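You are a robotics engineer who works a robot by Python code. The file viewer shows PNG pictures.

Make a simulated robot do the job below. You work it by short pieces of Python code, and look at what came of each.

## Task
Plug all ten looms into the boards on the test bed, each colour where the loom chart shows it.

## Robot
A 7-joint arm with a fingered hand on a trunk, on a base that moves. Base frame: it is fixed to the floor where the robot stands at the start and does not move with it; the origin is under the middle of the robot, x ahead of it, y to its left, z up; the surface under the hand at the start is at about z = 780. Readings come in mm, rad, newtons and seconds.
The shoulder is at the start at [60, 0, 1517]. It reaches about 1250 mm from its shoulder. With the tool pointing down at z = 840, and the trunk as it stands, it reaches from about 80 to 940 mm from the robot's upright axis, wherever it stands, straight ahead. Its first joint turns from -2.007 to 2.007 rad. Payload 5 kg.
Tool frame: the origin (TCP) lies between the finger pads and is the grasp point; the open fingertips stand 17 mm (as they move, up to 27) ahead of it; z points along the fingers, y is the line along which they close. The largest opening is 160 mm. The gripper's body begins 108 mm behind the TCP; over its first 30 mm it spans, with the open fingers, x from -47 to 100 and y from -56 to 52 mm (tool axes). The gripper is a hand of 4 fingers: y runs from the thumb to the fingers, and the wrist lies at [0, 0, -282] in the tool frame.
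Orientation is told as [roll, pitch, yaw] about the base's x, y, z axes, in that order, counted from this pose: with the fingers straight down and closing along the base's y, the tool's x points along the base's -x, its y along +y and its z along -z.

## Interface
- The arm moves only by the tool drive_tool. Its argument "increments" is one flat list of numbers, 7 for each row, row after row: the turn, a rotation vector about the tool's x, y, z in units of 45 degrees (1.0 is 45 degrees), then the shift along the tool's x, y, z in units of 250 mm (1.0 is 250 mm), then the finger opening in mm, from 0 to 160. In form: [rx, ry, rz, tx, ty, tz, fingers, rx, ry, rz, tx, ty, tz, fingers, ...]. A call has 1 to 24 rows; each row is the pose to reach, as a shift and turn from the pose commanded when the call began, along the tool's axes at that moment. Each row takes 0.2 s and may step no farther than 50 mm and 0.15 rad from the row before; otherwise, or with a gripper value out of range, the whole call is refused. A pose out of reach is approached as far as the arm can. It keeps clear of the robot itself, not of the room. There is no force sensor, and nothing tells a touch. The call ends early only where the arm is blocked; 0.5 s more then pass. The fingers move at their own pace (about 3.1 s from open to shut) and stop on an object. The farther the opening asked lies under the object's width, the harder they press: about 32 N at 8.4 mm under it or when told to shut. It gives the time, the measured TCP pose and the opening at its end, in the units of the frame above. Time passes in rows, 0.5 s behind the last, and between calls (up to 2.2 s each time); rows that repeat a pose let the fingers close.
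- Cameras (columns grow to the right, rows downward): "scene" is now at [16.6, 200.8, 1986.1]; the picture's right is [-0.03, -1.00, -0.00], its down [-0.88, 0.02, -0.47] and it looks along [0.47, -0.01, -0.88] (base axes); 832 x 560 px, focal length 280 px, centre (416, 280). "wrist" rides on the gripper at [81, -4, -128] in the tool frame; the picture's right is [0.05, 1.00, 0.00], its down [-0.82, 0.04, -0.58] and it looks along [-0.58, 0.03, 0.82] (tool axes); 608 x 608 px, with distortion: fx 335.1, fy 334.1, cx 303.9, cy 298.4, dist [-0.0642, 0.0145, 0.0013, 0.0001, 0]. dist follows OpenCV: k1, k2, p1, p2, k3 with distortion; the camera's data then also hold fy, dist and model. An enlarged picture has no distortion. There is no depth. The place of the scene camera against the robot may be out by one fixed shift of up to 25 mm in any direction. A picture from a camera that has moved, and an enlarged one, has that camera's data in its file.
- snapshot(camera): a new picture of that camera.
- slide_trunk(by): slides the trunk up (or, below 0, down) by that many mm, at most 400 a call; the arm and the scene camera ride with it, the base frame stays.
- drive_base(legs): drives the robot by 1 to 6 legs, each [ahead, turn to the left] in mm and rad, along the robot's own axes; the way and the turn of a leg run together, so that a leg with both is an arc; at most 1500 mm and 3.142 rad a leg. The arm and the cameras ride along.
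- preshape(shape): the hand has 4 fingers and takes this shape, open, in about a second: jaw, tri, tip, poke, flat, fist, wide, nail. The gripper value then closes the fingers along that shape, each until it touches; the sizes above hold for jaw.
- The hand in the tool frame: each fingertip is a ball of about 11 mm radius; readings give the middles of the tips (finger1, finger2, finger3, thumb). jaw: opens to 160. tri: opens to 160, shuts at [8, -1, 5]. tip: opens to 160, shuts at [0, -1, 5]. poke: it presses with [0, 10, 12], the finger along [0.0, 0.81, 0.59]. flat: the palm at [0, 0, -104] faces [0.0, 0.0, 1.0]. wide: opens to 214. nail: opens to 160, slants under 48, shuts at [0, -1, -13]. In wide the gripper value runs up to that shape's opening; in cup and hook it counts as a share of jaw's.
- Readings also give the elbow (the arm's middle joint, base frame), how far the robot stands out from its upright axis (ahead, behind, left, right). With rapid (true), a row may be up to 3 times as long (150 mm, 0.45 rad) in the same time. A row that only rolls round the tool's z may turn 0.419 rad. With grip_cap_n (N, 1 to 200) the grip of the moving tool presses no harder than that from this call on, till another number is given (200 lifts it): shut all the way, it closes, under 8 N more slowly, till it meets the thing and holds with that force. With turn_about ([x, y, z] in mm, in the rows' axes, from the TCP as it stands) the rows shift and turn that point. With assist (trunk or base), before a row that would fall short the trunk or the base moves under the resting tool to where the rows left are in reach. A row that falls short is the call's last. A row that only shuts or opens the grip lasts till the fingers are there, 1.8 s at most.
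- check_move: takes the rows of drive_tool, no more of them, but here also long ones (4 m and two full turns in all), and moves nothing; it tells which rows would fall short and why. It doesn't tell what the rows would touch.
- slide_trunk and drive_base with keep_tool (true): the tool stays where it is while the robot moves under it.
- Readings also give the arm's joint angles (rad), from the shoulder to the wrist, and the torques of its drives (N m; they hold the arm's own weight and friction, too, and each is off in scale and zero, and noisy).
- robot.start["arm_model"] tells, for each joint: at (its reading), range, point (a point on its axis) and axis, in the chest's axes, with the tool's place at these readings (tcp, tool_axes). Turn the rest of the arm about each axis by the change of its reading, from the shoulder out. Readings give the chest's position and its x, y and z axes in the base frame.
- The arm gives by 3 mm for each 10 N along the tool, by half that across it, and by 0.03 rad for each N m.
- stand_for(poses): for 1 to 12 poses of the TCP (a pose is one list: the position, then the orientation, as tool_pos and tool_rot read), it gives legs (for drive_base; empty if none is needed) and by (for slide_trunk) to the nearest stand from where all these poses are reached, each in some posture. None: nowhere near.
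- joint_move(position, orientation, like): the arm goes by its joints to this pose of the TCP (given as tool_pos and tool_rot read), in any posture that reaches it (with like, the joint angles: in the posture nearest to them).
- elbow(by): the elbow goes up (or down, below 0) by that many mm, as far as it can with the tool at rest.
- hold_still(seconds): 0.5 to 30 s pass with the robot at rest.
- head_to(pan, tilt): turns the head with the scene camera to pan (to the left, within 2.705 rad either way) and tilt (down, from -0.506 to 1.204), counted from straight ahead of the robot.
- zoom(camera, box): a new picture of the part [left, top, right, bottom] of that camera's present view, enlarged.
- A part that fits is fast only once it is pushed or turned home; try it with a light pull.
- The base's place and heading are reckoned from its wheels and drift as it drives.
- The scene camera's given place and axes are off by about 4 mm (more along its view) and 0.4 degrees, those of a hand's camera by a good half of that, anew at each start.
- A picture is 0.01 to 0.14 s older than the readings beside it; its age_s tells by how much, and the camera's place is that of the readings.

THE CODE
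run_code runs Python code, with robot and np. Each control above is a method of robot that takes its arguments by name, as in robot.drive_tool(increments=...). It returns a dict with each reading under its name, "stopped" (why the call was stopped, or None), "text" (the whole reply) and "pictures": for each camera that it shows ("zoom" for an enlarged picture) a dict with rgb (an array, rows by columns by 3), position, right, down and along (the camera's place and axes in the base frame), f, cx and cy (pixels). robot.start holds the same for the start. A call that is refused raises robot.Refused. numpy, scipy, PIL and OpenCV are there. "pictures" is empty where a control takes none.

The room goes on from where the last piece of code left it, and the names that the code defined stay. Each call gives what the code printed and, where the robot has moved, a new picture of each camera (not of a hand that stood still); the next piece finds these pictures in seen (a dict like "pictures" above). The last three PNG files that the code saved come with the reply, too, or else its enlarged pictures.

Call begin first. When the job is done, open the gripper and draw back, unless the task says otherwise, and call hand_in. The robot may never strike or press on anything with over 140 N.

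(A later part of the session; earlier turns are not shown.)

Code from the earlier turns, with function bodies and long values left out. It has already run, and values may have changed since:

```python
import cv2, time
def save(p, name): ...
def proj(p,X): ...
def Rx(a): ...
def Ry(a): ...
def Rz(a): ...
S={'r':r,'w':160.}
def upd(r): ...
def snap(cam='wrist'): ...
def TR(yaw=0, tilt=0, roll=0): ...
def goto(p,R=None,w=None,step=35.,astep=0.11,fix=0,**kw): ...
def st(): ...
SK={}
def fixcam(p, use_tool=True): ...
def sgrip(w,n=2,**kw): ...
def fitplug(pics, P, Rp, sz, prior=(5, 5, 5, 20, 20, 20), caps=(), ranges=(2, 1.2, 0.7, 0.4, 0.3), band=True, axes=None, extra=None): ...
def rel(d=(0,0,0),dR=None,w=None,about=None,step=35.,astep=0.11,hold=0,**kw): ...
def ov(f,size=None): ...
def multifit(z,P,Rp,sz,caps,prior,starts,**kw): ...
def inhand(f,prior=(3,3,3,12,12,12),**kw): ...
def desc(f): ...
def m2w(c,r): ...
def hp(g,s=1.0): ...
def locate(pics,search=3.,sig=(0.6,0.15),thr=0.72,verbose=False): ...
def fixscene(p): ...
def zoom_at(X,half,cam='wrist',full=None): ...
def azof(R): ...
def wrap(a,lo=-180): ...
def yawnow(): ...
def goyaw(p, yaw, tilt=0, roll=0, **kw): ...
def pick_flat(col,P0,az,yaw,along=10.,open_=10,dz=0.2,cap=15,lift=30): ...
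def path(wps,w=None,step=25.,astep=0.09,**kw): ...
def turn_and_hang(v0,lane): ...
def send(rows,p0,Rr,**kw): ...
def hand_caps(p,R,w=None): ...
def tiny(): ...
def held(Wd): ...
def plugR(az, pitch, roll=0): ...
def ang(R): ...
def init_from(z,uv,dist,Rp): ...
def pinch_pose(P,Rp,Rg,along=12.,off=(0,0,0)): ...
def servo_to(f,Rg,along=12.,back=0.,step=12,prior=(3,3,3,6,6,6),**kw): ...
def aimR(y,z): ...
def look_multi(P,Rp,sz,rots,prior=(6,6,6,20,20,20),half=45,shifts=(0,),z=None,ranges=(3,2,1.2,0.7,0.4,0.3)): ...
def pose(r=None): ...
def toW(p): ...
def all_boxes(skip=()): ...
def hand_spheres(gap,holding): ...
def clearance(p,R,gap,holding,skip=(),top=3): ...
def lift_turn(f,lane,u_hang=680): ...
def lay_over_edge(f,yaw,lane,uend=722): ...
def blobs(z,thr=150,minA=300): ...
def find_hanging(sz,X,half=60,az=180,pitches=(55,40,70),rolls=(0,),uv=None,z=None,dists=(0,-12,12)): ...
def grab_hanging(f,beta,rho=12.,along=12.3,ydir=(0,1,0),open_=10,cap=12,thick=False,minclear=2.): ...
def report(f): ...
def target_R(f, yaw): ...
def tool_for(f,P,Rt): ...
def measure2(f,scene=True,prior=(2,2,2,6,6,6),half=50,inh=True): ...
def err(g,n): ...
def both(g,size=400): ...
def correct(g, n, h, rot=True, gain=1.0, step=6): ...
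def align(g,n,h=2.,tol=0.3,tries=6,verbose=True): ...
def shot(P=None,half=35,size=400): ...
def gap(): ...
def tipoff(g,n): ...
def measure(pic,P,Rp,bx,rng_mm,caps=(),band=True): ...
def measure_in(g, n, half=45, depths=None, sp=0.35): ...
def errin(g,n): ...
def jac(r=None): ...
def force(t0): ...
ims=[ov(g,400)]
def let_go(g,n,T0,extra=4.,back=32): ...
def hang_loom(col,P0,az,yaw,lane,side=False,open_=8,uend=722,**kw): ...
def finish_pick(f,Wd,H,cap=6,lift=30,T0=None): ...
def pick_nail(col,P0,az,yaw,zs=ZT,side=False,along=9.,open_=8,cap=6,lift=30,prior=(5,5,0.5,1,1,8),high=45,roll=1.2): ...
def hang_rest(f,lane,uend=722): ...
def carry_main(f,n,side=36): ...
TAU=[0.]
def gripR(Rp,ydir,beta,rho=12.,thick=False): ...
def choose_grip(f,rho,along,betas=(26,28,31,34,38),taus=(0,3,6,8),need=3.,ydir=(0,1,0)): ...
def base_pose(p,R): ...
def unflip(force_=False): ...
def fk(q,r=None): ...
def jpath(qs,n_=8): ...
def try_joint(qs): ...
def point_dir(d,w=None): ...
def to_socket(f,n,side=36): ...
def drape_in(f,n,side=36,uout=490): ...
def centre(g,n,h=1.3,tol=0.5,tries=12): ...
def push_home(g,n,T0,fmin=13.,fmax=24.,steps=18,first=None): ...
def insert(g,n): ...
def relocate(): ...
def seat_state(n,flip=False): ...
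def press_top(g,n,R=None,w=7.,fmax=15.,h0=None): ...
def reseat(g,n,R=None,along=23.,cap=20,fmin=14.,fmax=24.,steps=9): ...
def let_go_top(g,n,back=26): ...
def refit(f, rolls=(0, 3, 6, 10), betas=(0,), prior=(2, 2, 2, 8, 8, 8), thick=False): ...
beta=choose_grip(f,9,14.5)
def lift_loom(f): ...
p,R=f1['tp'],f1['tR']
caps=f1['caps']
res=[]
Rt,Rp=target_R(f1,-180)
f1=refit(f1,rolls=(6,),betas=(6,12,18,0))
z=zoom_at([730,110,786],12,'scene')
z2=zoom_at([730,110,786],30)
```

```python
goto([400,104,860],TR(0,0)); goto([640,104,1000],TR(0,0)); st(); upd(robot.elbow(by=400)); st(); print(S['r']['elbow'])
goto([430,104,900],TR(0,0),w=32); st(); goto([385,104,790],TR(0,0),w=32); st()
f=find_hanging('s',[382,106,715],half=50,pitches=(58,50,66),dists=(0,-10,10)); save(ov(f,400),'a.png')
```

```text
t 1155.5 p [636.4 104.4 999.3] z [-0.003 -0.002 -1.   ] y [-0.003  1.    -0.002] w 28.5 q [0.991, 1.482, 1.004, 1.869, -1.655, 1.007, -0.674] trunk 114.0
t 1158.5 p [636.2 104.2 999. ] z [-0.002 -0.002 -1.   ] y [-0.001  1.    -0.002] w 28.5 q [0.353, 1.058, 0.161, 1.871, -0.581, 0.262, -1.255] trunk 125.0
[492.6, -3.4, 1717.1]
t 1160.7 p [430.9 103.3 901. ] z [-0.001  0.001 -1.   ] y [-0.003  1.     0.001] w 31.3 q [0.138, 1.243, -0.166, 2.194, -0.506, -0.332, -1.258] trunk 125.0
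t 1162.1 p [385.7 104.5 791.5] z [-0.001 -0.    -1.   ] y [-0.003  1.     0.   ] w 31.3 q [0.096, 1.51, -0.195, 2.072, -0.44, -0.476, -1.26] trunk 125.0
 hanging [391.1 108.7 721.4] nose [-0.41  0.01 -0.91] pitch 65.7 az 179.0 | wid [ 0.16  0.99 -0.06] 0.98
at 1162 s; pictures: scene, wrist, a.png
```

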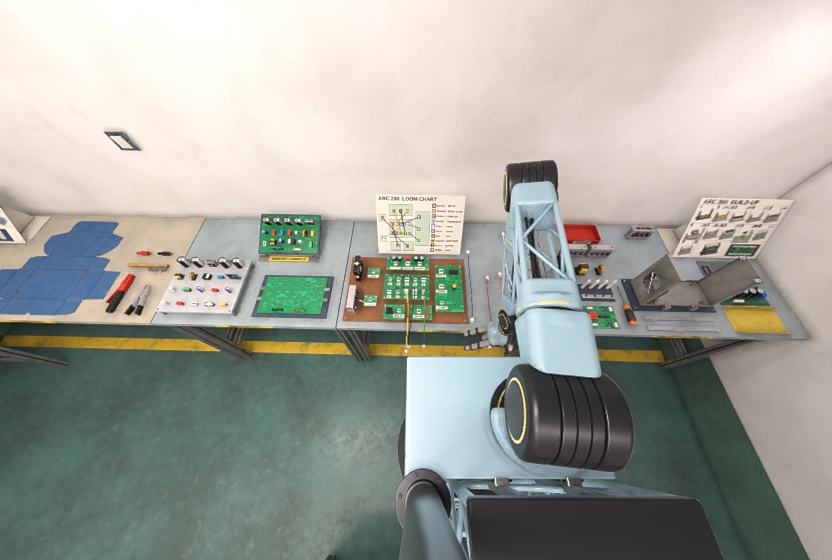

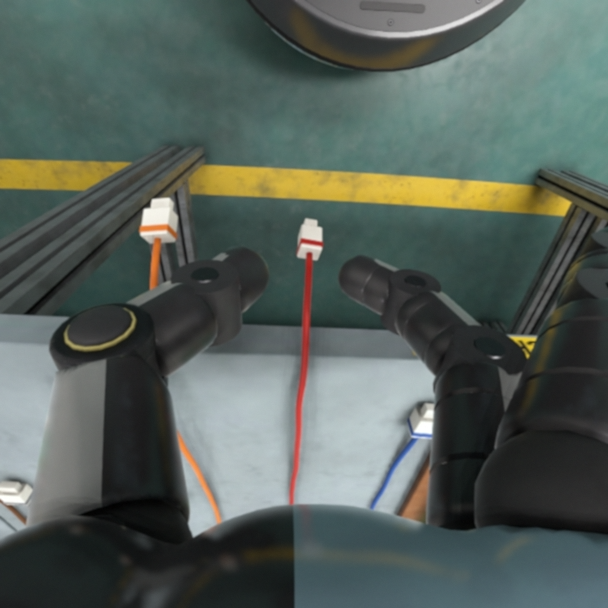

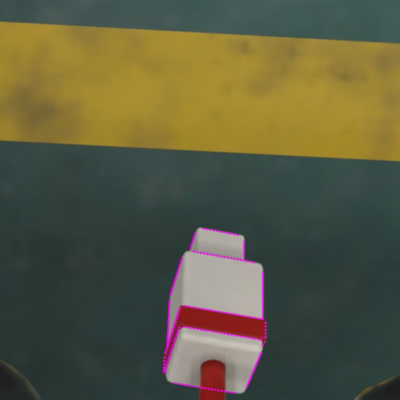

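```python
def bet(f): return round(float(np.degrees(np.arctan2(f['Rt'][0,2],f['Rt'][2,2]))),1)
def refit2(f,thick=False,dbs=(0,8,16,24,-8)):
    Wd=f.get('Wd'); g=inhand(f,prior=(2,2,2,8,8,8)); g['Wd']=Wd
    if g['q']>0.9: return g
    h=refit(f,rolls=(6,10,2),betas=dbs,thick=thick); return h if h['q']>g['q'] else g
beta=choose_grip(f,15,13.0,betas=(22,24,26,28,31),taus=(0,4,8,12))
f=grab_hanging(f,beta,rho=15,along=13.0,cap=35); f=refit2(f); report(f); print(bet(f),gap(),S['r']['fingertips']); ims=[ov(f,300)]
p,R=pose(); v0=p[1]
for wp in ([(p+[-12,4,0],None),([375,v0,820],None)],[([470,v0,950],TR(0,15))],[([600,v0,1120],None)]):
    path(wp,step=20); f=refit2(f); report(f); print(bet(f),gap()); ims.append(ov(f,300))
save(np.hstack(ims),'a.png'); st()
```

```text
Traceback (most recent call last):
  File "code138", line 6, in <module>
    beta=choose_grip(f,15,13.0,betas=(22,24,26,28,31),taus=(0,4,8,12))
  File "code79", line 13, in choose_grip
    raise RuntimeError('no grip found')
RuntimeError: no grip found
at 1162 s; pictures: none, as the robot has not moved
```

```python
for beta in (20,26,31):
    for tau in (-12,-6,0,6,12):
        TAU[0]=tau; Rg=gripR(f['R'],(0,1,0),beta,15); p=pinch_pose(f['P'],f['R'],Rg,13)
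        print(beta,tau,Rg[:,1].round(2),Rg[:,2].round(2),clearance(p,Rg,45,False,top=1),clearance(p,Rg,30,True,top=1))
tiny()
```

```text
20 -12 [0.43 0.9  0.09] [-0.    0.11 -0.99] [(-22.9, 'bench', 'outer-30')] [(-23.6, 'bench', 'outer-30')]
20 -6 [0.35 0.93 0.13] [-0.01  0.15 -0.99] [(-23.3, 'bench', 'outer-30')] [(-22.8, 'bench', 'outer-30')]
20 0 [0.26 0.95 0.18] [-0.03  0.19 -0.98] [(-20.4, 'bench', 'outer-30')] [(-17.5, 'bench', 'outer-30')]
20 6 [0.17 0.96 0.22] [-0.05  0.23 -0.97] [(-15.6, 'bench', 'outer-30')] [(-10.2, 'bench', 'outer-30')]
20 12 [0.07 0.96 0.26] [-0.07  0.26 -0.96] [(-4.8, 'bench', 'outer-30')] [(-3.1, 'bench', 'outer-30')]
26 -12 [0.43 0.9  0.09] [ 0.09  0.06 -0.99] [(-22.5, 'bench', 'outer-30')] [(-22.5, 'bench', 'outer-30')]
26 -6 [0.35 0.93 0.13] [ 0.08  0.11 -0.99] [(-21.9, 'bench', 'outer-30')] [(-21.8, 'bench', 'outer-30')]
26 0 [0.26 0.95 0.18] [ 0.07  0.16 -0.98] [(-17.2, 'bench', 'outer-30')] [(-16.5, 'bench', 'outer-30')]
26 6 [0.17 0.96 0.22] [ 0.06  0.21 -0.98] [(-12.4, 'bench', 'outer-30')] [(-9.9, 'bench', 'outer-30')]
26 12 [0.07 0.96 0.26] [ 0.03  0.26 -0.97] [(-2.1, 'bench', 'outer-30')] [(-1.4, 'bench', 'outer-30')]
31 -12 [0.43 0.9  0.09] [ 0.17  0.02 -0.99] [(-23.9, 'bench', 'outer-30')] [(-24.1, 'bench', 'outer-30')]
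31 -6 [0.35 0.93 0.13] [ 0.17  0.08 -0.98] [(-19.4, 'bench', 'outer-30')] [(-21.1, 'bench', 'outer-30')]
31 0 [0.26 0.95 0.18] [ 0.16  0.14 -0.98] [(-14.8, 'bench', 'outer-30')] [(-15.6, 'bench', 'outer-30')]
31 6 [0.17 0.96 0.22] [ 0.14  0.19 -0.97] [(-10.0, 'bench', 'outer-30')] [(-9.6, 'bench', 'outer-30')]
31 12 [0.07 0.96 0.26] [ 0.12  0.25 -0.96] [(0.7, 'bench', 'outer-30')] [(-1.1, 'bench', 'outer-30')]
at 1162 s; pictures: t.png
```

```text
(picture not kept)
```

```python
TAU[0]=14; f=grab_hanging(f,28,rho=8,along=11.0,cap=10,minclear=1.); print(gap())
p,R=pose(); rel([-10,-3,-8],Rz(8),step=8); sgrip(28,4); rel(-pose()[1][:,2]*30,step=10); upd(robot.hold_still(seconds=1))
f=find_hanging('s',f['P']+[-8,-3,-8],half=50,pitches=(64,72,56),rolls=(0,12,-12),dists=(0,-10,10)); save(ov(f,400),'a.png')
```

```text
clear [(8.5, 'bench', 'outer-30'), (30.7, 'beam', 'outer-30')]
 before Pt [ 5.97 -3.04 13.91] nose_t [ 0.462 -0.139  0.876] wid_t [-0.148  0.962  0.23 ] q 0.99
 in hand Pt [ 5.44 -2.66 13.86] nose_t [ 0.454 -0.072  0.888] wid_t [-0.064  0.992  0.113] q 1.00 | finger in plug [  0.5  15.2 -10.8] thumb [ -2.  -15.9 -10.2]
31.1
 hanging [388.3 108.  707.4] nose [-0.29 -0.01 -0.96] pitch 73.0 az -177.4 | wid [ 0.15  0.99 -0.06] 0.94
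at 1173 s; pictures: scene, wrist, a.png
```

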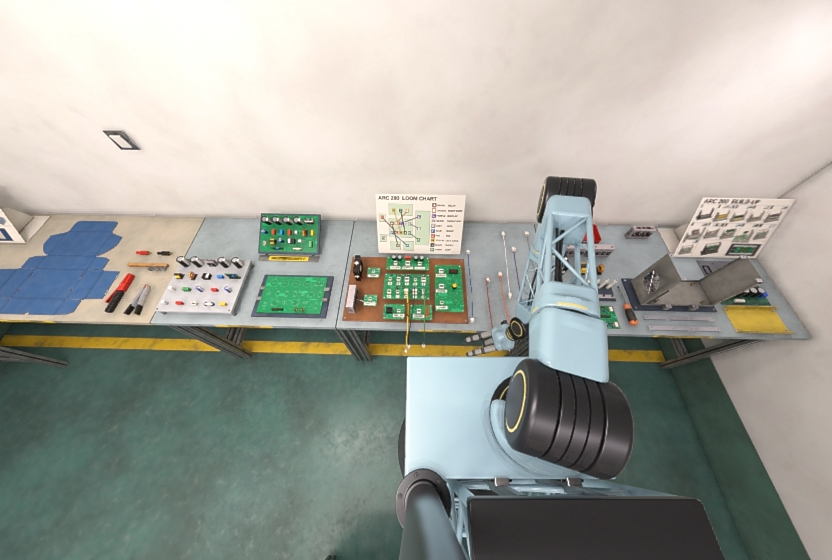

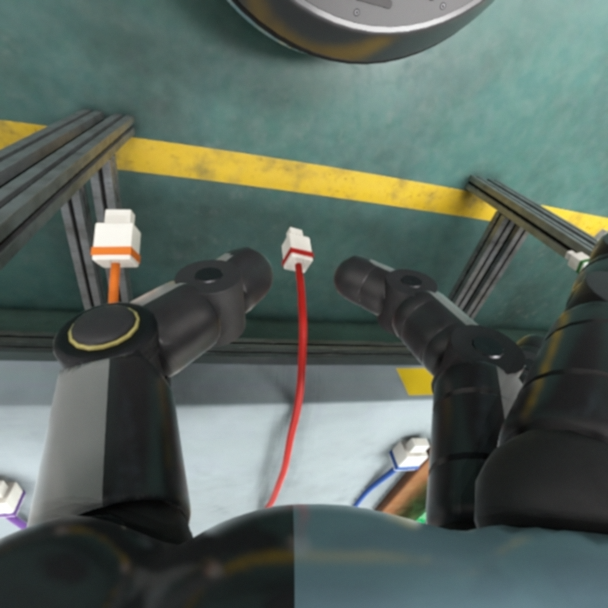

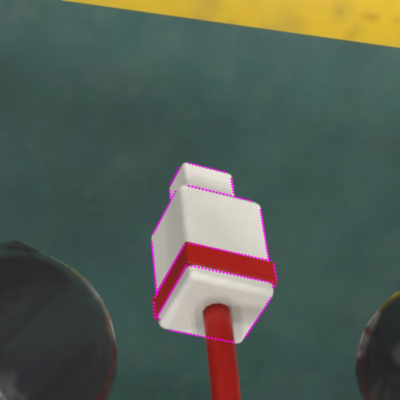

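```python
beta=choose_grip(f,12,12.5,betas=(22,24,26,28,31),taus=(0,4,8,12))
f=grab_hanging(f,beta,rho=12,along=12.5,cap=35); f=refit2(f); report(f); print(bet(f),gap(),S['r']['fingertips']); ims=[ov(f,300)]
p,R=pose(); v0=p[1]
for wp in ([(p+[-12,4,0],None),([375,v0,820],None)],[([470,v0,950],TR(0,15))],[([600,v0,1120],None)]):
    path(wp,step=20); f=refit2(f); report(f); print(bet(f),gap()); ims.append(ov(f,300))
save(np.hstack(ims),'a.png'); st()
```

```text
beta 22 tau 12 clear 9.6
 clear [(9.6, 'bench', 'outer-30'), (29.4, 'beam', 'outer-30')]
 before Pt [ 4.59 -3.66 15.76] nose_t [ 0.365 -0.208  0.907] wid_t [-0.118  0.957  0.267] q 0.99
 in hand Pt [ 4.46 -0.65 15.79] nose_t [ 0.395 -0.095  0.914] wid_t [-0.01   0.994  0.107] q 1.00 | finger in plug [  0.4   9.5 -11.9] thumb [ -0.  -12.5 -11.6]
 in hand Pt [ 4.4 -0.5 15.4] nose_t [ 0.413 -0.086  0.907] wid_t [-0.007  0.995  0.098] q 1.00 | finger in plug [  0.4   9.4 -11.4] thumb [  0.2 -12.5 -11.3]
24.5 21.9 [[30.3, 105.8, -0.7], [-0.5, 9.9, 4.6], [-29.4, 106.1, -1.1], [0.3, -12.0, 1.8]]
 in hand Pt [ 5.87  1.63 14.84] nose_t [ 0.484 -0.108  0.868] wid_t [-0.001  0.992  0.124] q 1.00 | finger in plug [ -0.1   9.7 -11.9] thumb [ -0.7 -14.9 -10.9]
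29.1 24.5
 in hand Pt [ 5.49  1.43 15.34] nose_t [ 0.543 -0.101  0.833] wid_t [-0.009  0.992  0.126] q 0.92 | finger in plug [  1.4  10.3 -12.1] thumb [  0.5 -14.7 -11.2]
33.1 25.0
 in hand Pt [ 6.05  1.36 13.6 ] nose_t [ 0.692 -0.033  0.721] wid_t [ 0.075  0.997 -0.026] q 0.83 | finger in plug [  0.2  11.4 -10.2] thumb [  3.3 -13.5 -10.7]
43.8 25.0
t 1189.2 p [ 598.9  105.3 1120.2] z [-0.257  0.    -0.966] y [0. 1. 0.] w 6.3 q [0.496, 0.929, 0.372, 1.861, -0.536, 0.73, -1.311] trunk 117.0
at 1191 s; pictures: scene, wrist, a.png
```

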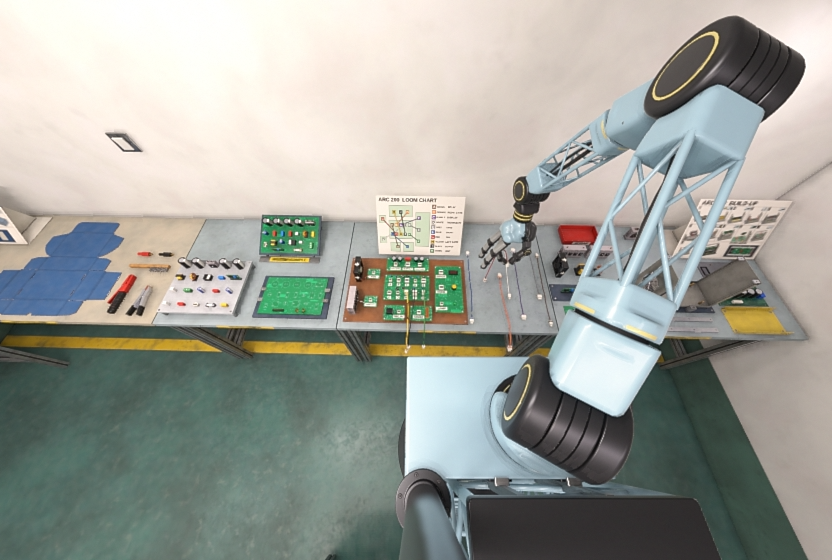

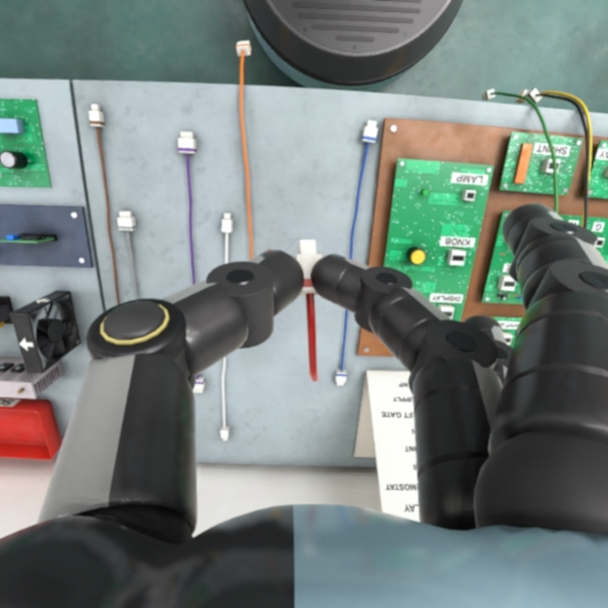

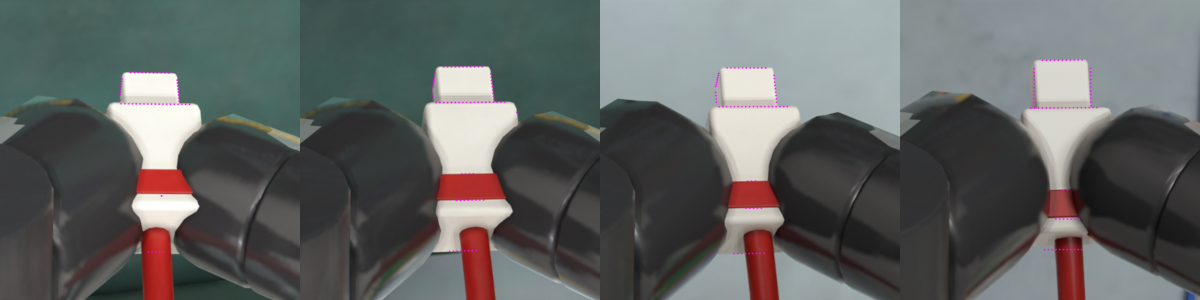

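```python
sgrip(0,3,grip_cap_n=14); ims=[]
for i in range(3):
    f=refit2(f,dbs=(0,5,10,-5)); report(f); print(S['r']['time'],bet(f),gap()); ims.append(ov(f,400))
    if i<2: upd(robot.hold_still(seconds=3))
save(np.hstack(ims),'a.png')
```

```text
in hand Pt [ 6.4   1.35 13.5 ] nose_t [ 0.687 -0.015  0.727] wid_t [ 0.063  0.997 -0.039] q 0.84 | finger in plug [ -0.2  11.5 -10.2] thumb [  3.  -14.3 -11.2]
1192.5 43.4 26.0
 in hand Pt [ 6.4   1.49 13.66] nose_t [ 0.686 -0.054  0.725] wid_t [0.037 0.999 0.04 ] q 0.91 | finger in plug [  0.8  10.9 -10.7] thumb [  2.  -15.1 -10.7]
1195.5 43.4 26.0
 in hand Pt [ 6.5   1.49 13.44] nose_t [ 0.683 -0.052  0.729] wid_t [0.032 0.999 0.042] q 0.89 | finger in plug [  0.5  11.  -10.6] thumb [  1.7 -15.1 -10.6]
1198.5 43.1 26.0
at 1199 s; pictures: scene, wrist, a.png
```

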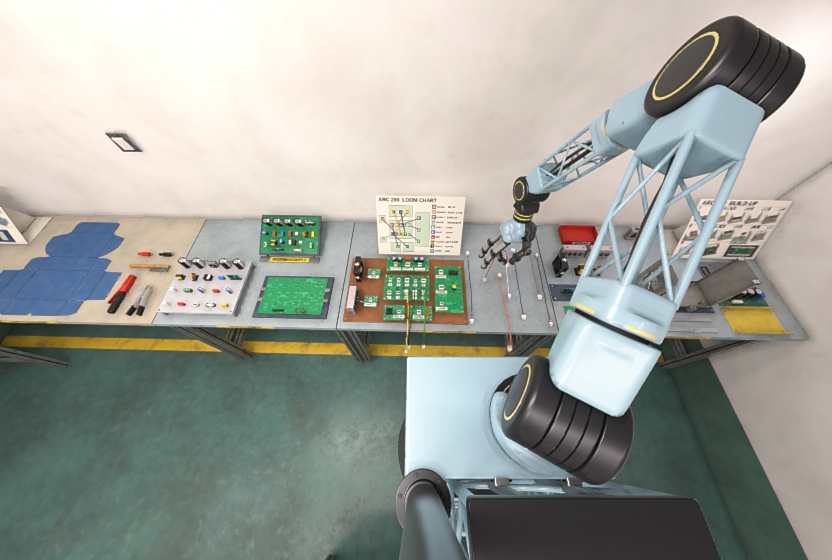

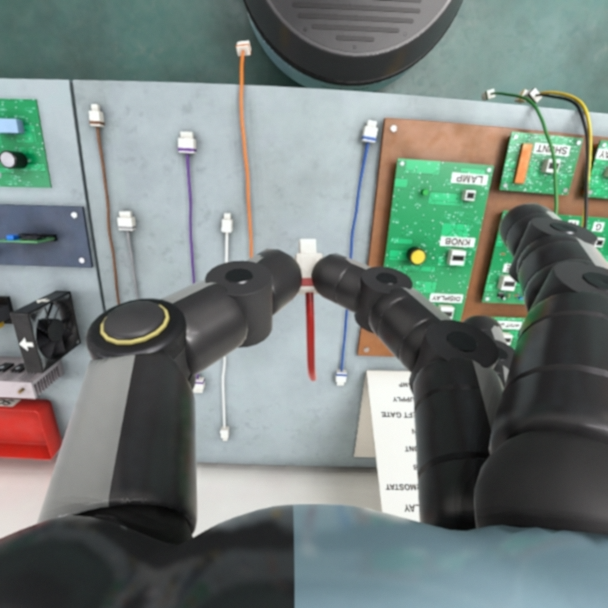

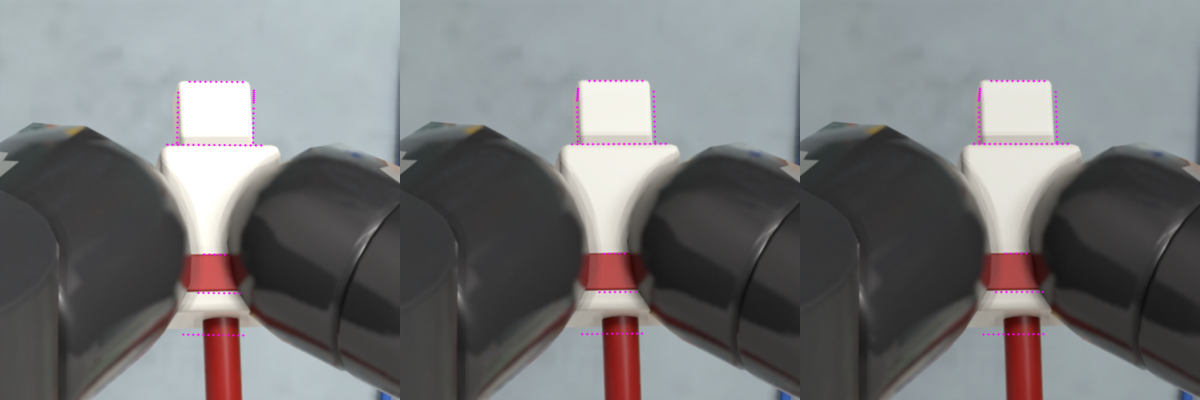

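```python
goto([662,104,1120],TR(0,0),astep=0.11); held(11)
path([([668,104,1075],None),([640,104,1020],None),([520,104,900],None)],step=22); upd(robot.elbow(by=300))
path([([415,104,815],None),([388,104,775],TR(0,-5,5)),([380,104,730],TR(0,-14,6))],step=22); held(11); st()
sgrip(28,4); rel(-pose()[1][:,2]*35,step=10); upd(robot.hold_still(seconds=1))
f=find_hanging('s',[386,106,708],half=50,pitches=(68,76,58),rolls=(0,-12,12),dists=(0,-10,10)); save(ov(f,400),'a.png')
```

```text
t 1206.9 p [381.4 105.3 729.7] z [ 0.243  0.103 -0.964] y [-0.004  0.994  0.106] w 5.3 q [0.145, 1.723, -0.234, 1.988, -0.461, -0.881, -1.269] trunk 117.0
 hanging [388.9 110.  706.4] nose [-0.28 -0.01 -0.96] pitch 74.0 az -178.6 | wid [ 0.12  0.99 -0.04] 0.97
at 1211 s; pictures: scene, wrist, a.png
```

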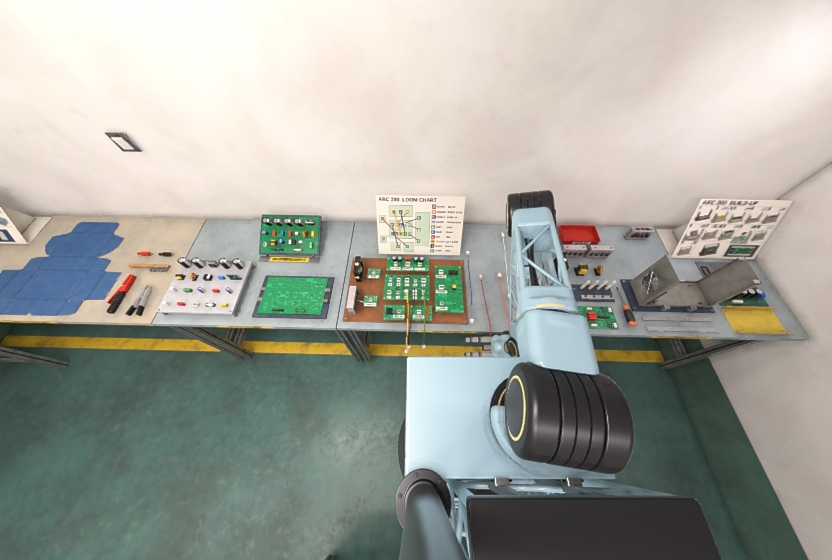

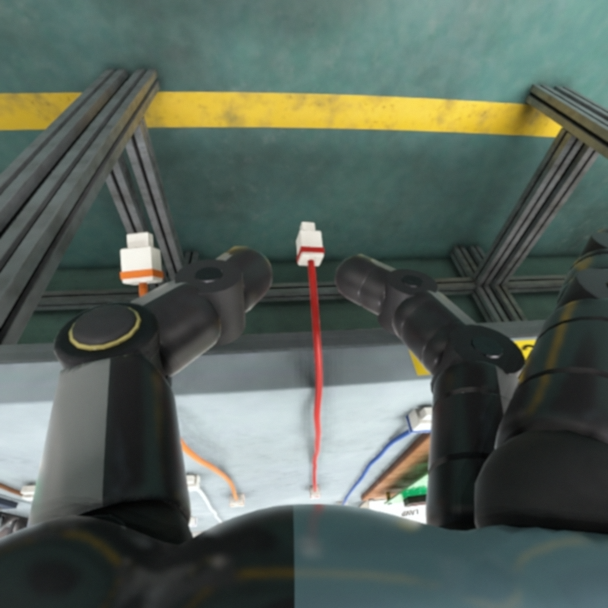

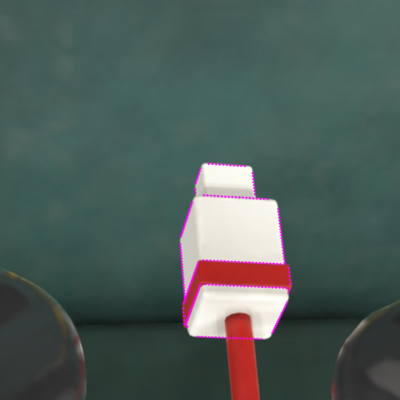

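```python
beta=choose_grip(f,12,13.5,betas=(20,22,24,26,28,31),taus=(0,4,8,12))
f=grab_hanging(f,beta,rho=12,along=13.5,cap=13); f=refit2(f); print(bet(f),gap(),S['r']['fingertips']); ims=[ov(f,300)]
p,R=pose(); v0=p[1]
for wp in ([(p+[-12,4,0],None),([375,v0,820],None)],[([470,v0,950],TR(0,15))],[([600,v0,1120],None)]):
    path(wp,step=20); f=refit2(f); report(f); print(bet(f),gap()); ims.append(ov(f,300))
save(np.hstack(ims),'a.png'); st()
```

```text
beta 20 tau 8 clear 5.2
 clear [(5.2, 'bench', 'outer-30'), (24.9, 'beam', 'outer-30')]
 before Pt [ 4.3  -4.51 17.  ] nose_t [ 0.34  -0.208  0.917] wid_t [-0.055  0.969  0.24 ] q 0.99
 in hand Pt [ 3.4   0.37 17.89] nose_t [ 0.393 -0.057  0.918] wid_t [0.005 0.998 0.059] q 0.76 | finger in plug [  1.8  11.1 -13.1] thumb [  2.1 -16.8 -13.3]
19.2 27.8 [[29.6, 99.3, 3.4], [0.2, 12.2, 5.4], [-30.6, 99.8, 1.7], [0.2, -15.6, 2.6]]
 in hand Pt [ 4.04  0.93 16.62] nose_t [ 0.363 -0.026  0.931] wid_t [-0.004  1.     0.03 ] q 1.00 | finger in plug [  0.3  11.  -11.8] thumb [  0.6 -16.9 -12.9]
21.3 27.8
 in hand Pt [ 4.    1.17 17.45] nose_t [ 0.395 -0.006  0.919] wid_t [-0.006  1.     0.01 ] q 0.98 | finger in plug [  1.   10.9 -12.3] thumb [  1.5 -16.9 -13.9]
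23.3 27.8
 in hand Pt [ 4.95  1.47 17.25] nose_t [ 0.492 -0.016  0.87 ] wid_t [0.    1.    0.018] q 0.87 | finger in plug [  1.4  10.5 -12.6] thumb [  2.1 -17.3 -13.8]
29.5 27.8
t 1229.0 p [ 599.6  110.3 1122.1] z [-0.258  0.002 -0.966] y [0.001 1.    0.002] w 9.4 q [0.583, 0.972, 0.492, 1.855, -0.674, 0.778, -1.201] trunk 112.0
at 1231 s; pictures: scene, wrist, a.png
```

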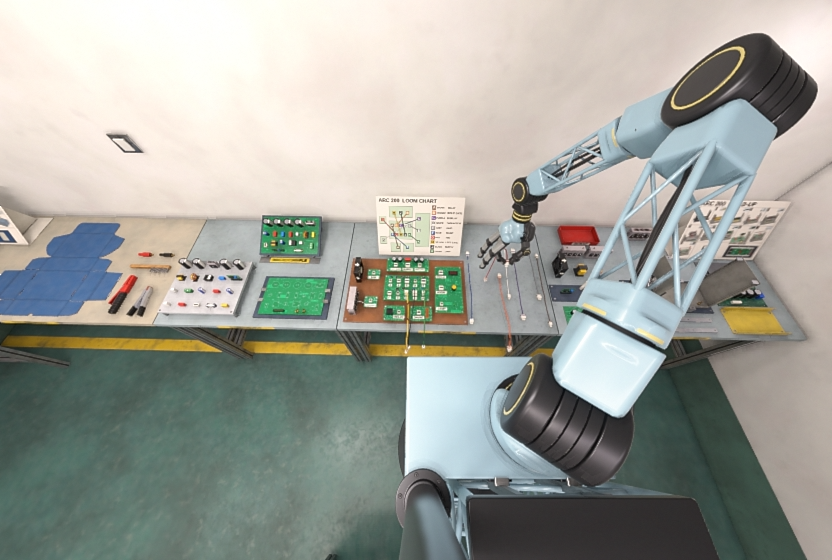

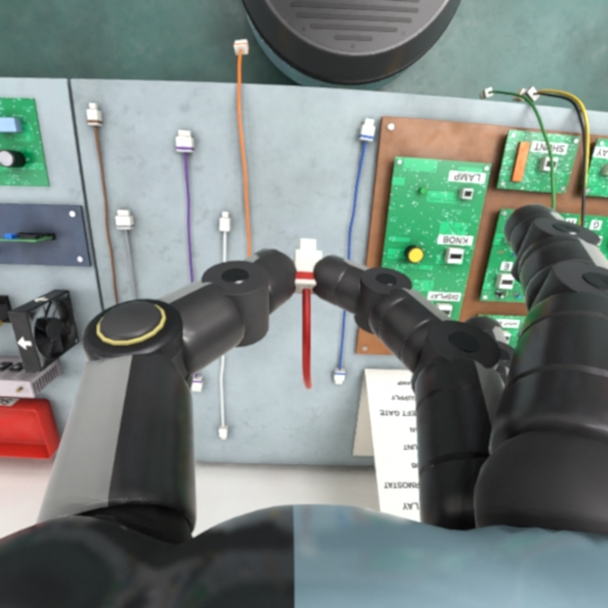

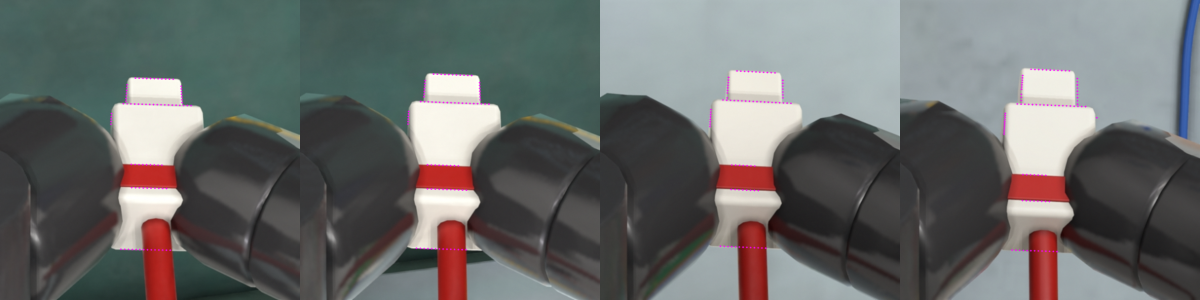

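```python
goto([610,120,1200],TR(-40,5),astep=0.11); goto([590,220,1200],TR(-100,0),astep=0.11); goto([560,380,1190],TR(-150,-5),astep=0.11); held(11)
f=refit2(f,dbs=(0,5,10,15)); report(f); print(bet(f),gap())
n='G'; X=SK[n]; Rt,Rp=target_R(f,-180); Rlean=Ry(-15)@Rt
goto([490,X[1]+48,1130],Rlean,astep=0.11); goto([487,X[1]+48,1050],Rlean,step=18); upd(robot.hold_still(seconds=0.6)); st()
z=zoom_at([450,560,850],70,'scene'); w_=fixcam(snap()); save(np.hstack([ov(f,560),z['rgb']]),'a.png')
```

```text
in hand Pt [ 5.4   1.98 17.92] nose_t [ 0.595 -0.038  0.803] wid_t [-0.084  0.99   0.109] q 0.52 | finger in plug [  4.3  10.2 -13.4] thumb [  1.6 -18.5 -13.8]
36.5 28.7
t 1251.8 p [ 486.2  581.1 1049.8] z [-0.357 -0.107 -0.928] y [ 0.118 -0.991  0.069] w 8.9 q [-0.74, 1.079, -0.178, 1.707, 0.421, 0.777, 1.754] trunk 112.0
at 1252 s; pictures: scene, wrist, a.png
```

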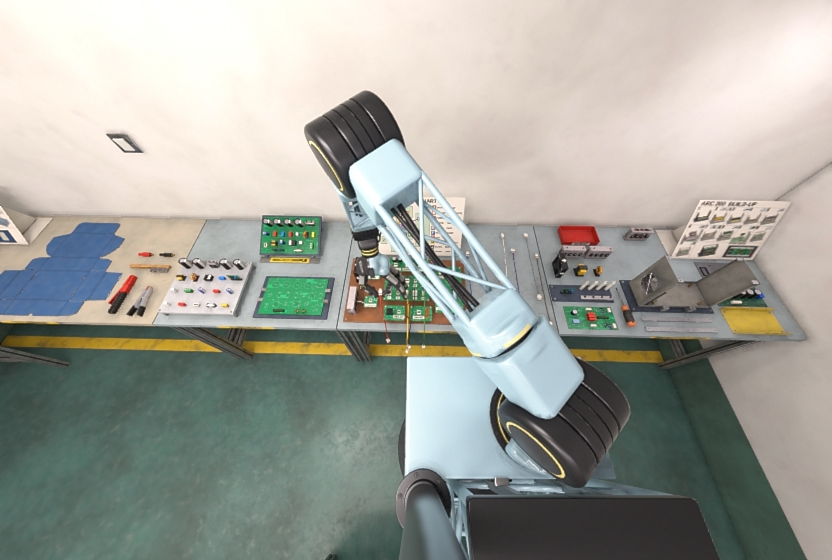

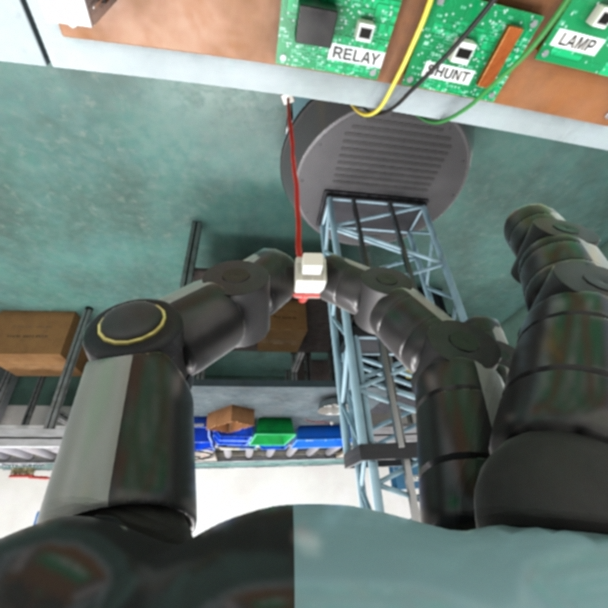

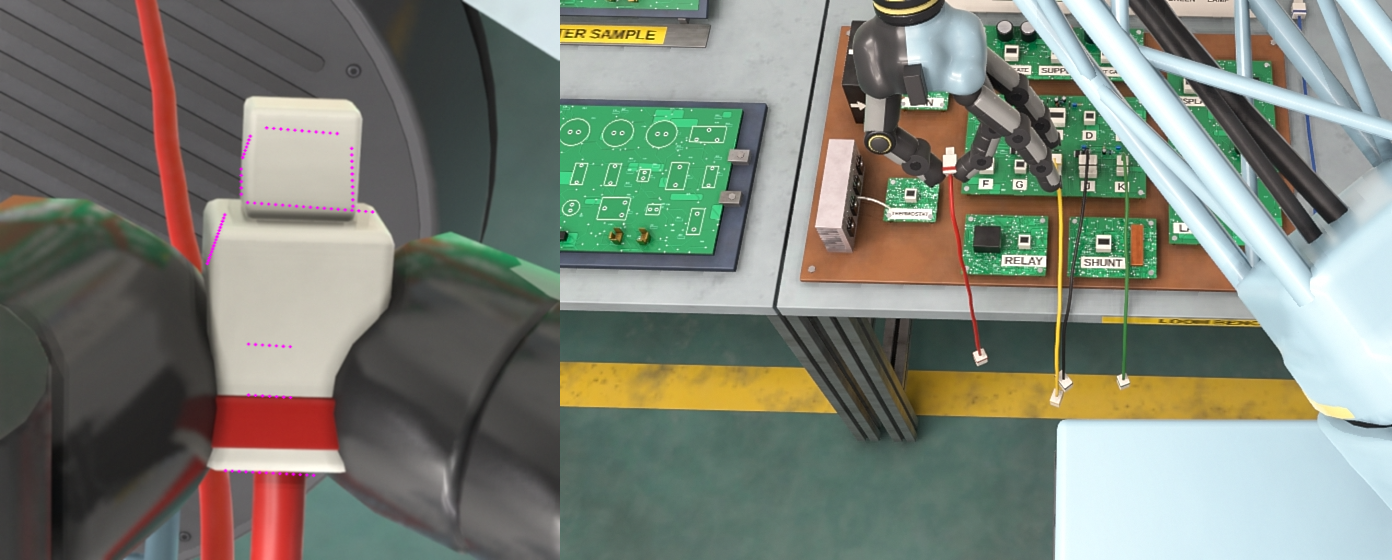

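```python
import time; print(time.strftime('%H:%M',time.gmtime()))
sgrip(0,2,grip_cap_n=20)
goto([500,570,1215],None,step=25); goto([580,380,1225],TR(-130,0),astep=0.1); goto([640,200,1220],TR(-60,0),astep=0.1); goto([700,104,1210],TR(0,0),astep=0.1); held(11)
upd(robot.hold_still(seconds=1)); z=zoom_at([700,104,1000],80,'scene'); w_=zoom_at(pose()[0],50); save(np.hstack([cv2.resize(w_['rgb'],(560,560)),z['rgb']]),'a.png'); st()
```

```text
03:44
Traceback (most recent call last):
  File "code146", line 3, in <module>
    goto([500,570,1215],None,step=25); goto([580,380,1225],TR(-130,0),astep=0.1); goto([640,200,1220],TR(-60,0),astep=0.1); goto([700,104,1210],TR(0,0),astep=0.1); held(11)
                                                                                                                                                                    ~~~~^^^^
  File "code40", line 4, in held
    if g<Wd+13: raise RuntimeError('grip lost? ball gap %.1f'%g)
                ^^^^^^^^^^^^^^^^^^^^^^^^^^^^^^^^^^^^^^^^^^^^^^^^
RuntimeError: grip lost? ball gap 17.3
at 1268 s; pictures: scene, wrist
```

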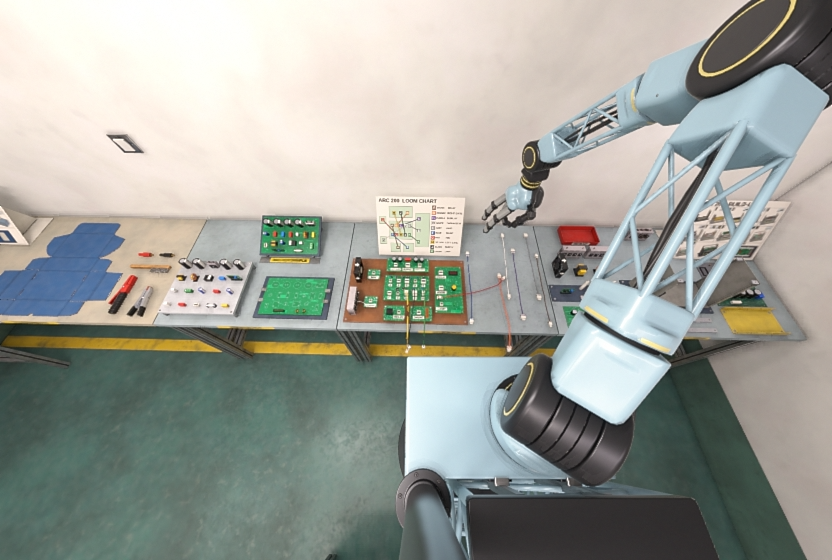

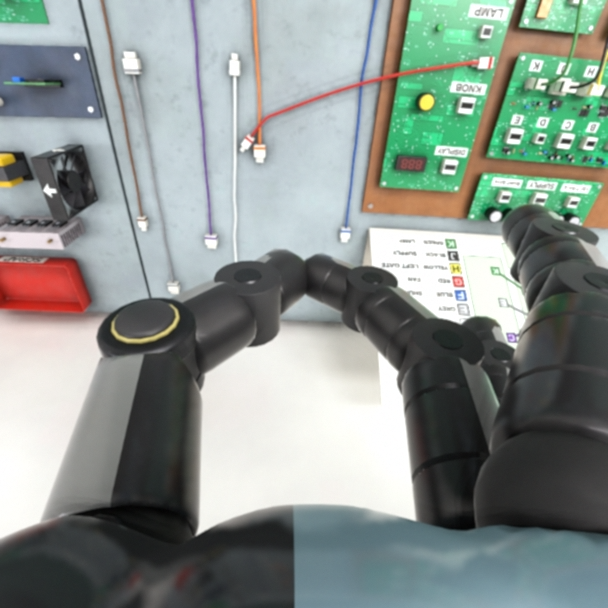

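```python
MISHAP=['red loom slipped from the pinch at ~430 mm and fell on the right board / bench']
sgrip(30,2); goto([640,230,1000],TR(0,0)); upd(robot.elbow(by=300))
w_=fixcam(snap()); z1=zoom_at([600,345,808],40); z2=zoom_at([722,15,786],40); sc=zoom_at([650,200,790],50,'scene')
save(np.hstack([z1['rgb'],z2['rgb']]),'a.png'); save(sc,'b.png')
```

```text
at 1273 s; pictures: scene, wrist, a.png, b.png
```

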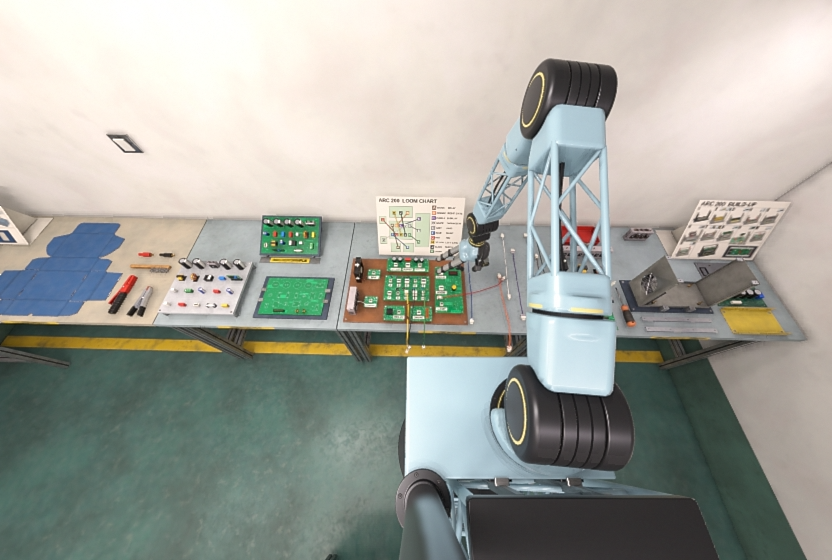

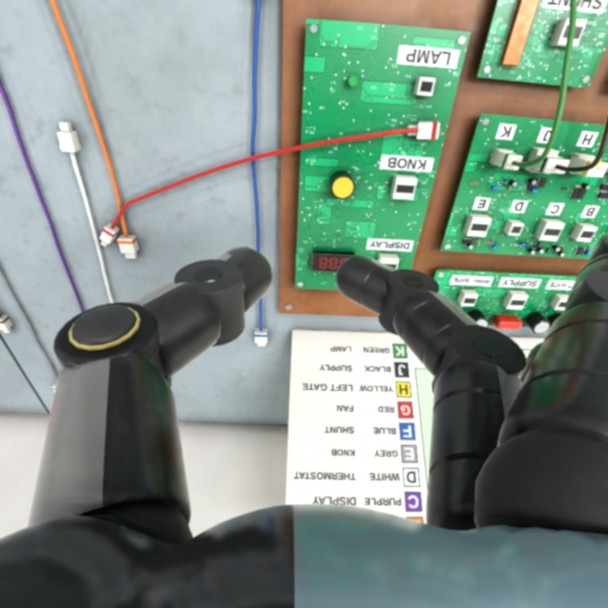

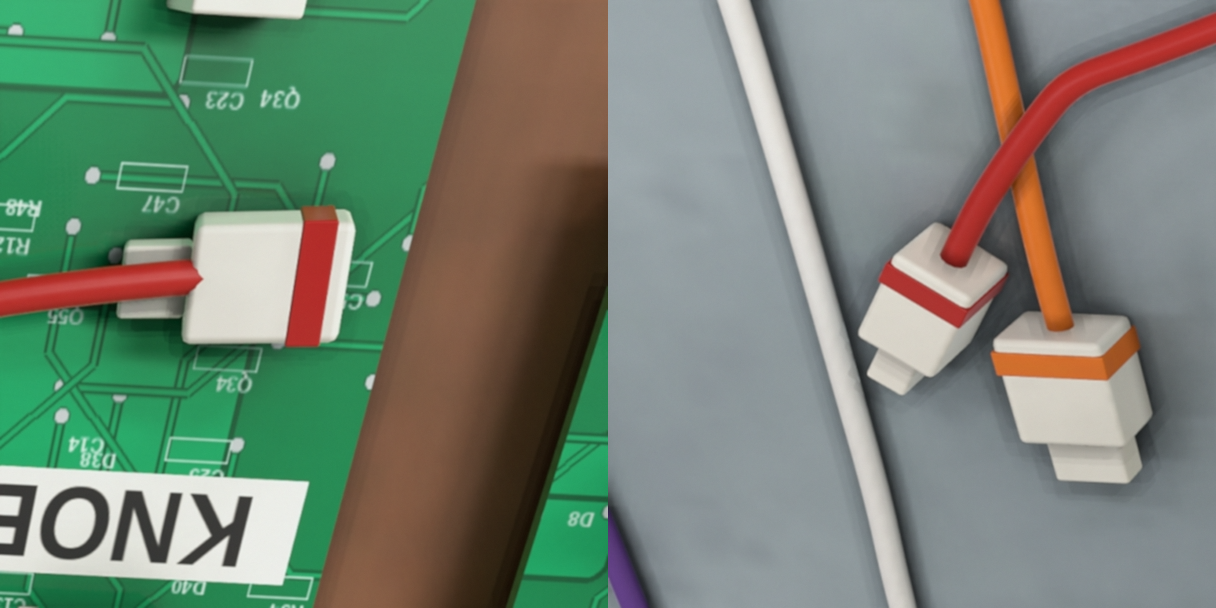

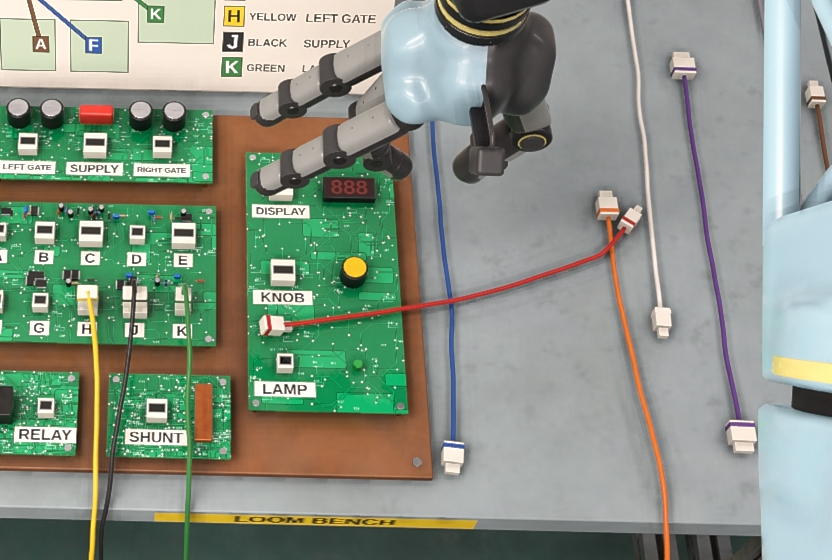

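```python
for w in (20,12,8,4,12,0.5,12,0,30):
    sgrip(w,5,grip_cap_n=200); print(w,S['r']['grip_width'],S['r']['fingertips'])
tiny()
```

```text
20 19.3 [[30.0, 124.0, -13.7], [-0.4, 19.9, 5.7], [-30.1, 125.6, -14.8], [-0.2, -22.4, 4.2]]
12 11.3 [[29.9, 125.3, -15.6], [-0.3, 15.8, 6.0], [-30.1, 125.6, -14.8], [0.3, -18.1, 3.7]]
8 8.2 [[29.9, 125.3, -15.6], [-0.3, 15.5, 5.4], [-30.2, 124.6, -13.9], [0.1, -16.5, 4.3]]
4 4.2 [[29.9, 125.3, -15.6], [-0.5, 11.7, 5.7], [-30.1, 125.1, -14.4], [1.0, -15.0, 4.2]]
12 11.3 [[29.9, 125.3, -15.6], [0.4, 16.3, 5.6], [-30.1, 125.1, -14.4], [-0.2, -18.9, 3.7]]
0.5 0.0 [[30.4, 100.3, 3.2], [-0.2, 6.8, 4.9], [-29.6, 98.8, 2.7], [0.3, -8.7, 2.8]]
12 12.5 [[29.9, 118.9, -10.1], [0.4, 17.6, 6.0], [-29.3, 125.1, -14.9], [0.2, -18.7, 4.2]]
0 0.1 [[29.6, 108.6, -1.6], [0.1, 8.4, 5.0], [-30.8, 99.8, 2.3], [0.1, -8.0, 2.6]]
30 30.1 [[29.8, 122.3, -12.9], [0.2, 25.9, 5.9], [-30.0, 124.9, -15.3], [0.2, -26.6, 3.7]]
at 1288 s; pictures: scene, wrist, t.png
```

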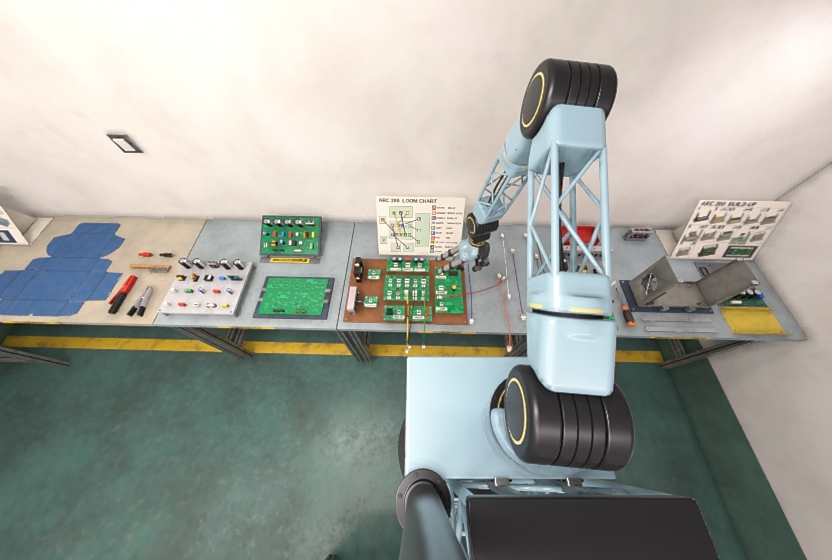

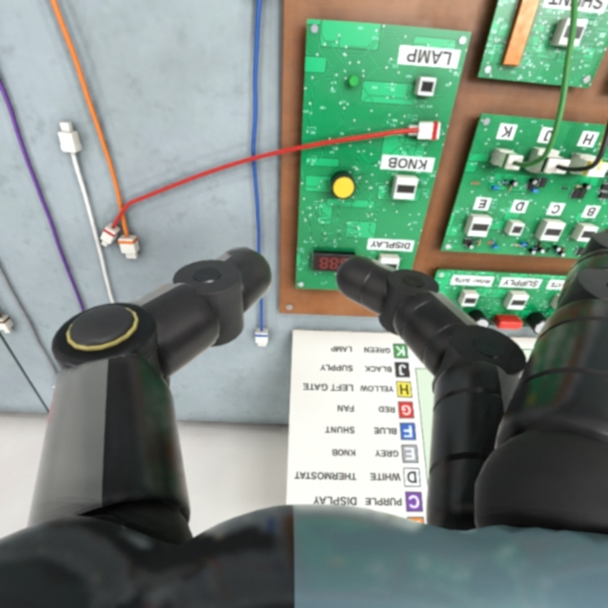

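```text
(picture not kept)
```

```python
def cmask(pic,col):
    im=pic['rgb'].astype(int); r,g,b=im[...,0],im[...,1],im[...,2]
    return {'red':(r>130)&(g<75)&(b<80)&(r-g>85),'blue':(b>110)&(r<80)&(b-r>60),'orange':(r>190)&(g>85)&(g<150)&(b<80),'yellow':(r>180)&(g>140)&(b<90)}[col]
def cable_pt(pa,pb,col,axis,val,X0,span=25):
    # point of a coloured cable on the plane (axis = val) near X0, from two pictures
    o=[i for i in range(3) if i!=axis]; gs=np.arange(-span,span,0.4); A,B=np.meshgrid(gs,gs); P=np.tile(np.array(X0,float),(A.size,1)); P[:,axis]=val; P[:,o[0]]+=A.ravel(); P[:,o[1]]+=B.ravel(); ok=np.ones(len(P),bool)
    for pic in (pa,pb):
        uv=np.round(proj(pic,P)).astype(int); m=cmask(pic,col); h,w=m.shape; ins=(uv[:,0]>=0)&(uv[:,0]<w)&(uv[:,1]>=0)&(uv[:,1]<h)
        ok&=ins; ok[ins]&=m[uv[ins,1],uv[ins,0]]
    return (P[ok].mean(0).round(1),P[ok].std(0).round(1),int(ok.sum())) if ok.any() else None
goto([700,180,900],TR(0,0)); goto([760,180,900],TR(0,25)); 
za=zoom_at([635,180,795],70); zb=zoom_at([635,180,795],20,'scene')
for v in (220,200,180,160,140): print(v,cable_pt(za,zb,'red',1,v,[632,v,797]))
save(np.hstack([za['rgb'],cv2.resize(zb['rgb'],(903,608))]),'a.png')
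```

```text
220 (array([619.6, 220. , 803.4]), array([0.8, 0. , 1.9]), 118)
200 (array([625.6, 200. , 799.5]), array([0.8, 0. , 1.8]), 109)
180 (array([632.2, 180. , 794.8]), array([0.8, 0. , 1.8]), 103)
160 (array([639.2, 160. , 792.1]), array([0.8, 0. , 1.8]), 103)
140 (array([646.6, 140. , 789.9]), array([0.8, 0. , 1.8]), 109)
at 1291 s; pictures: scene, wrist, a.png
```

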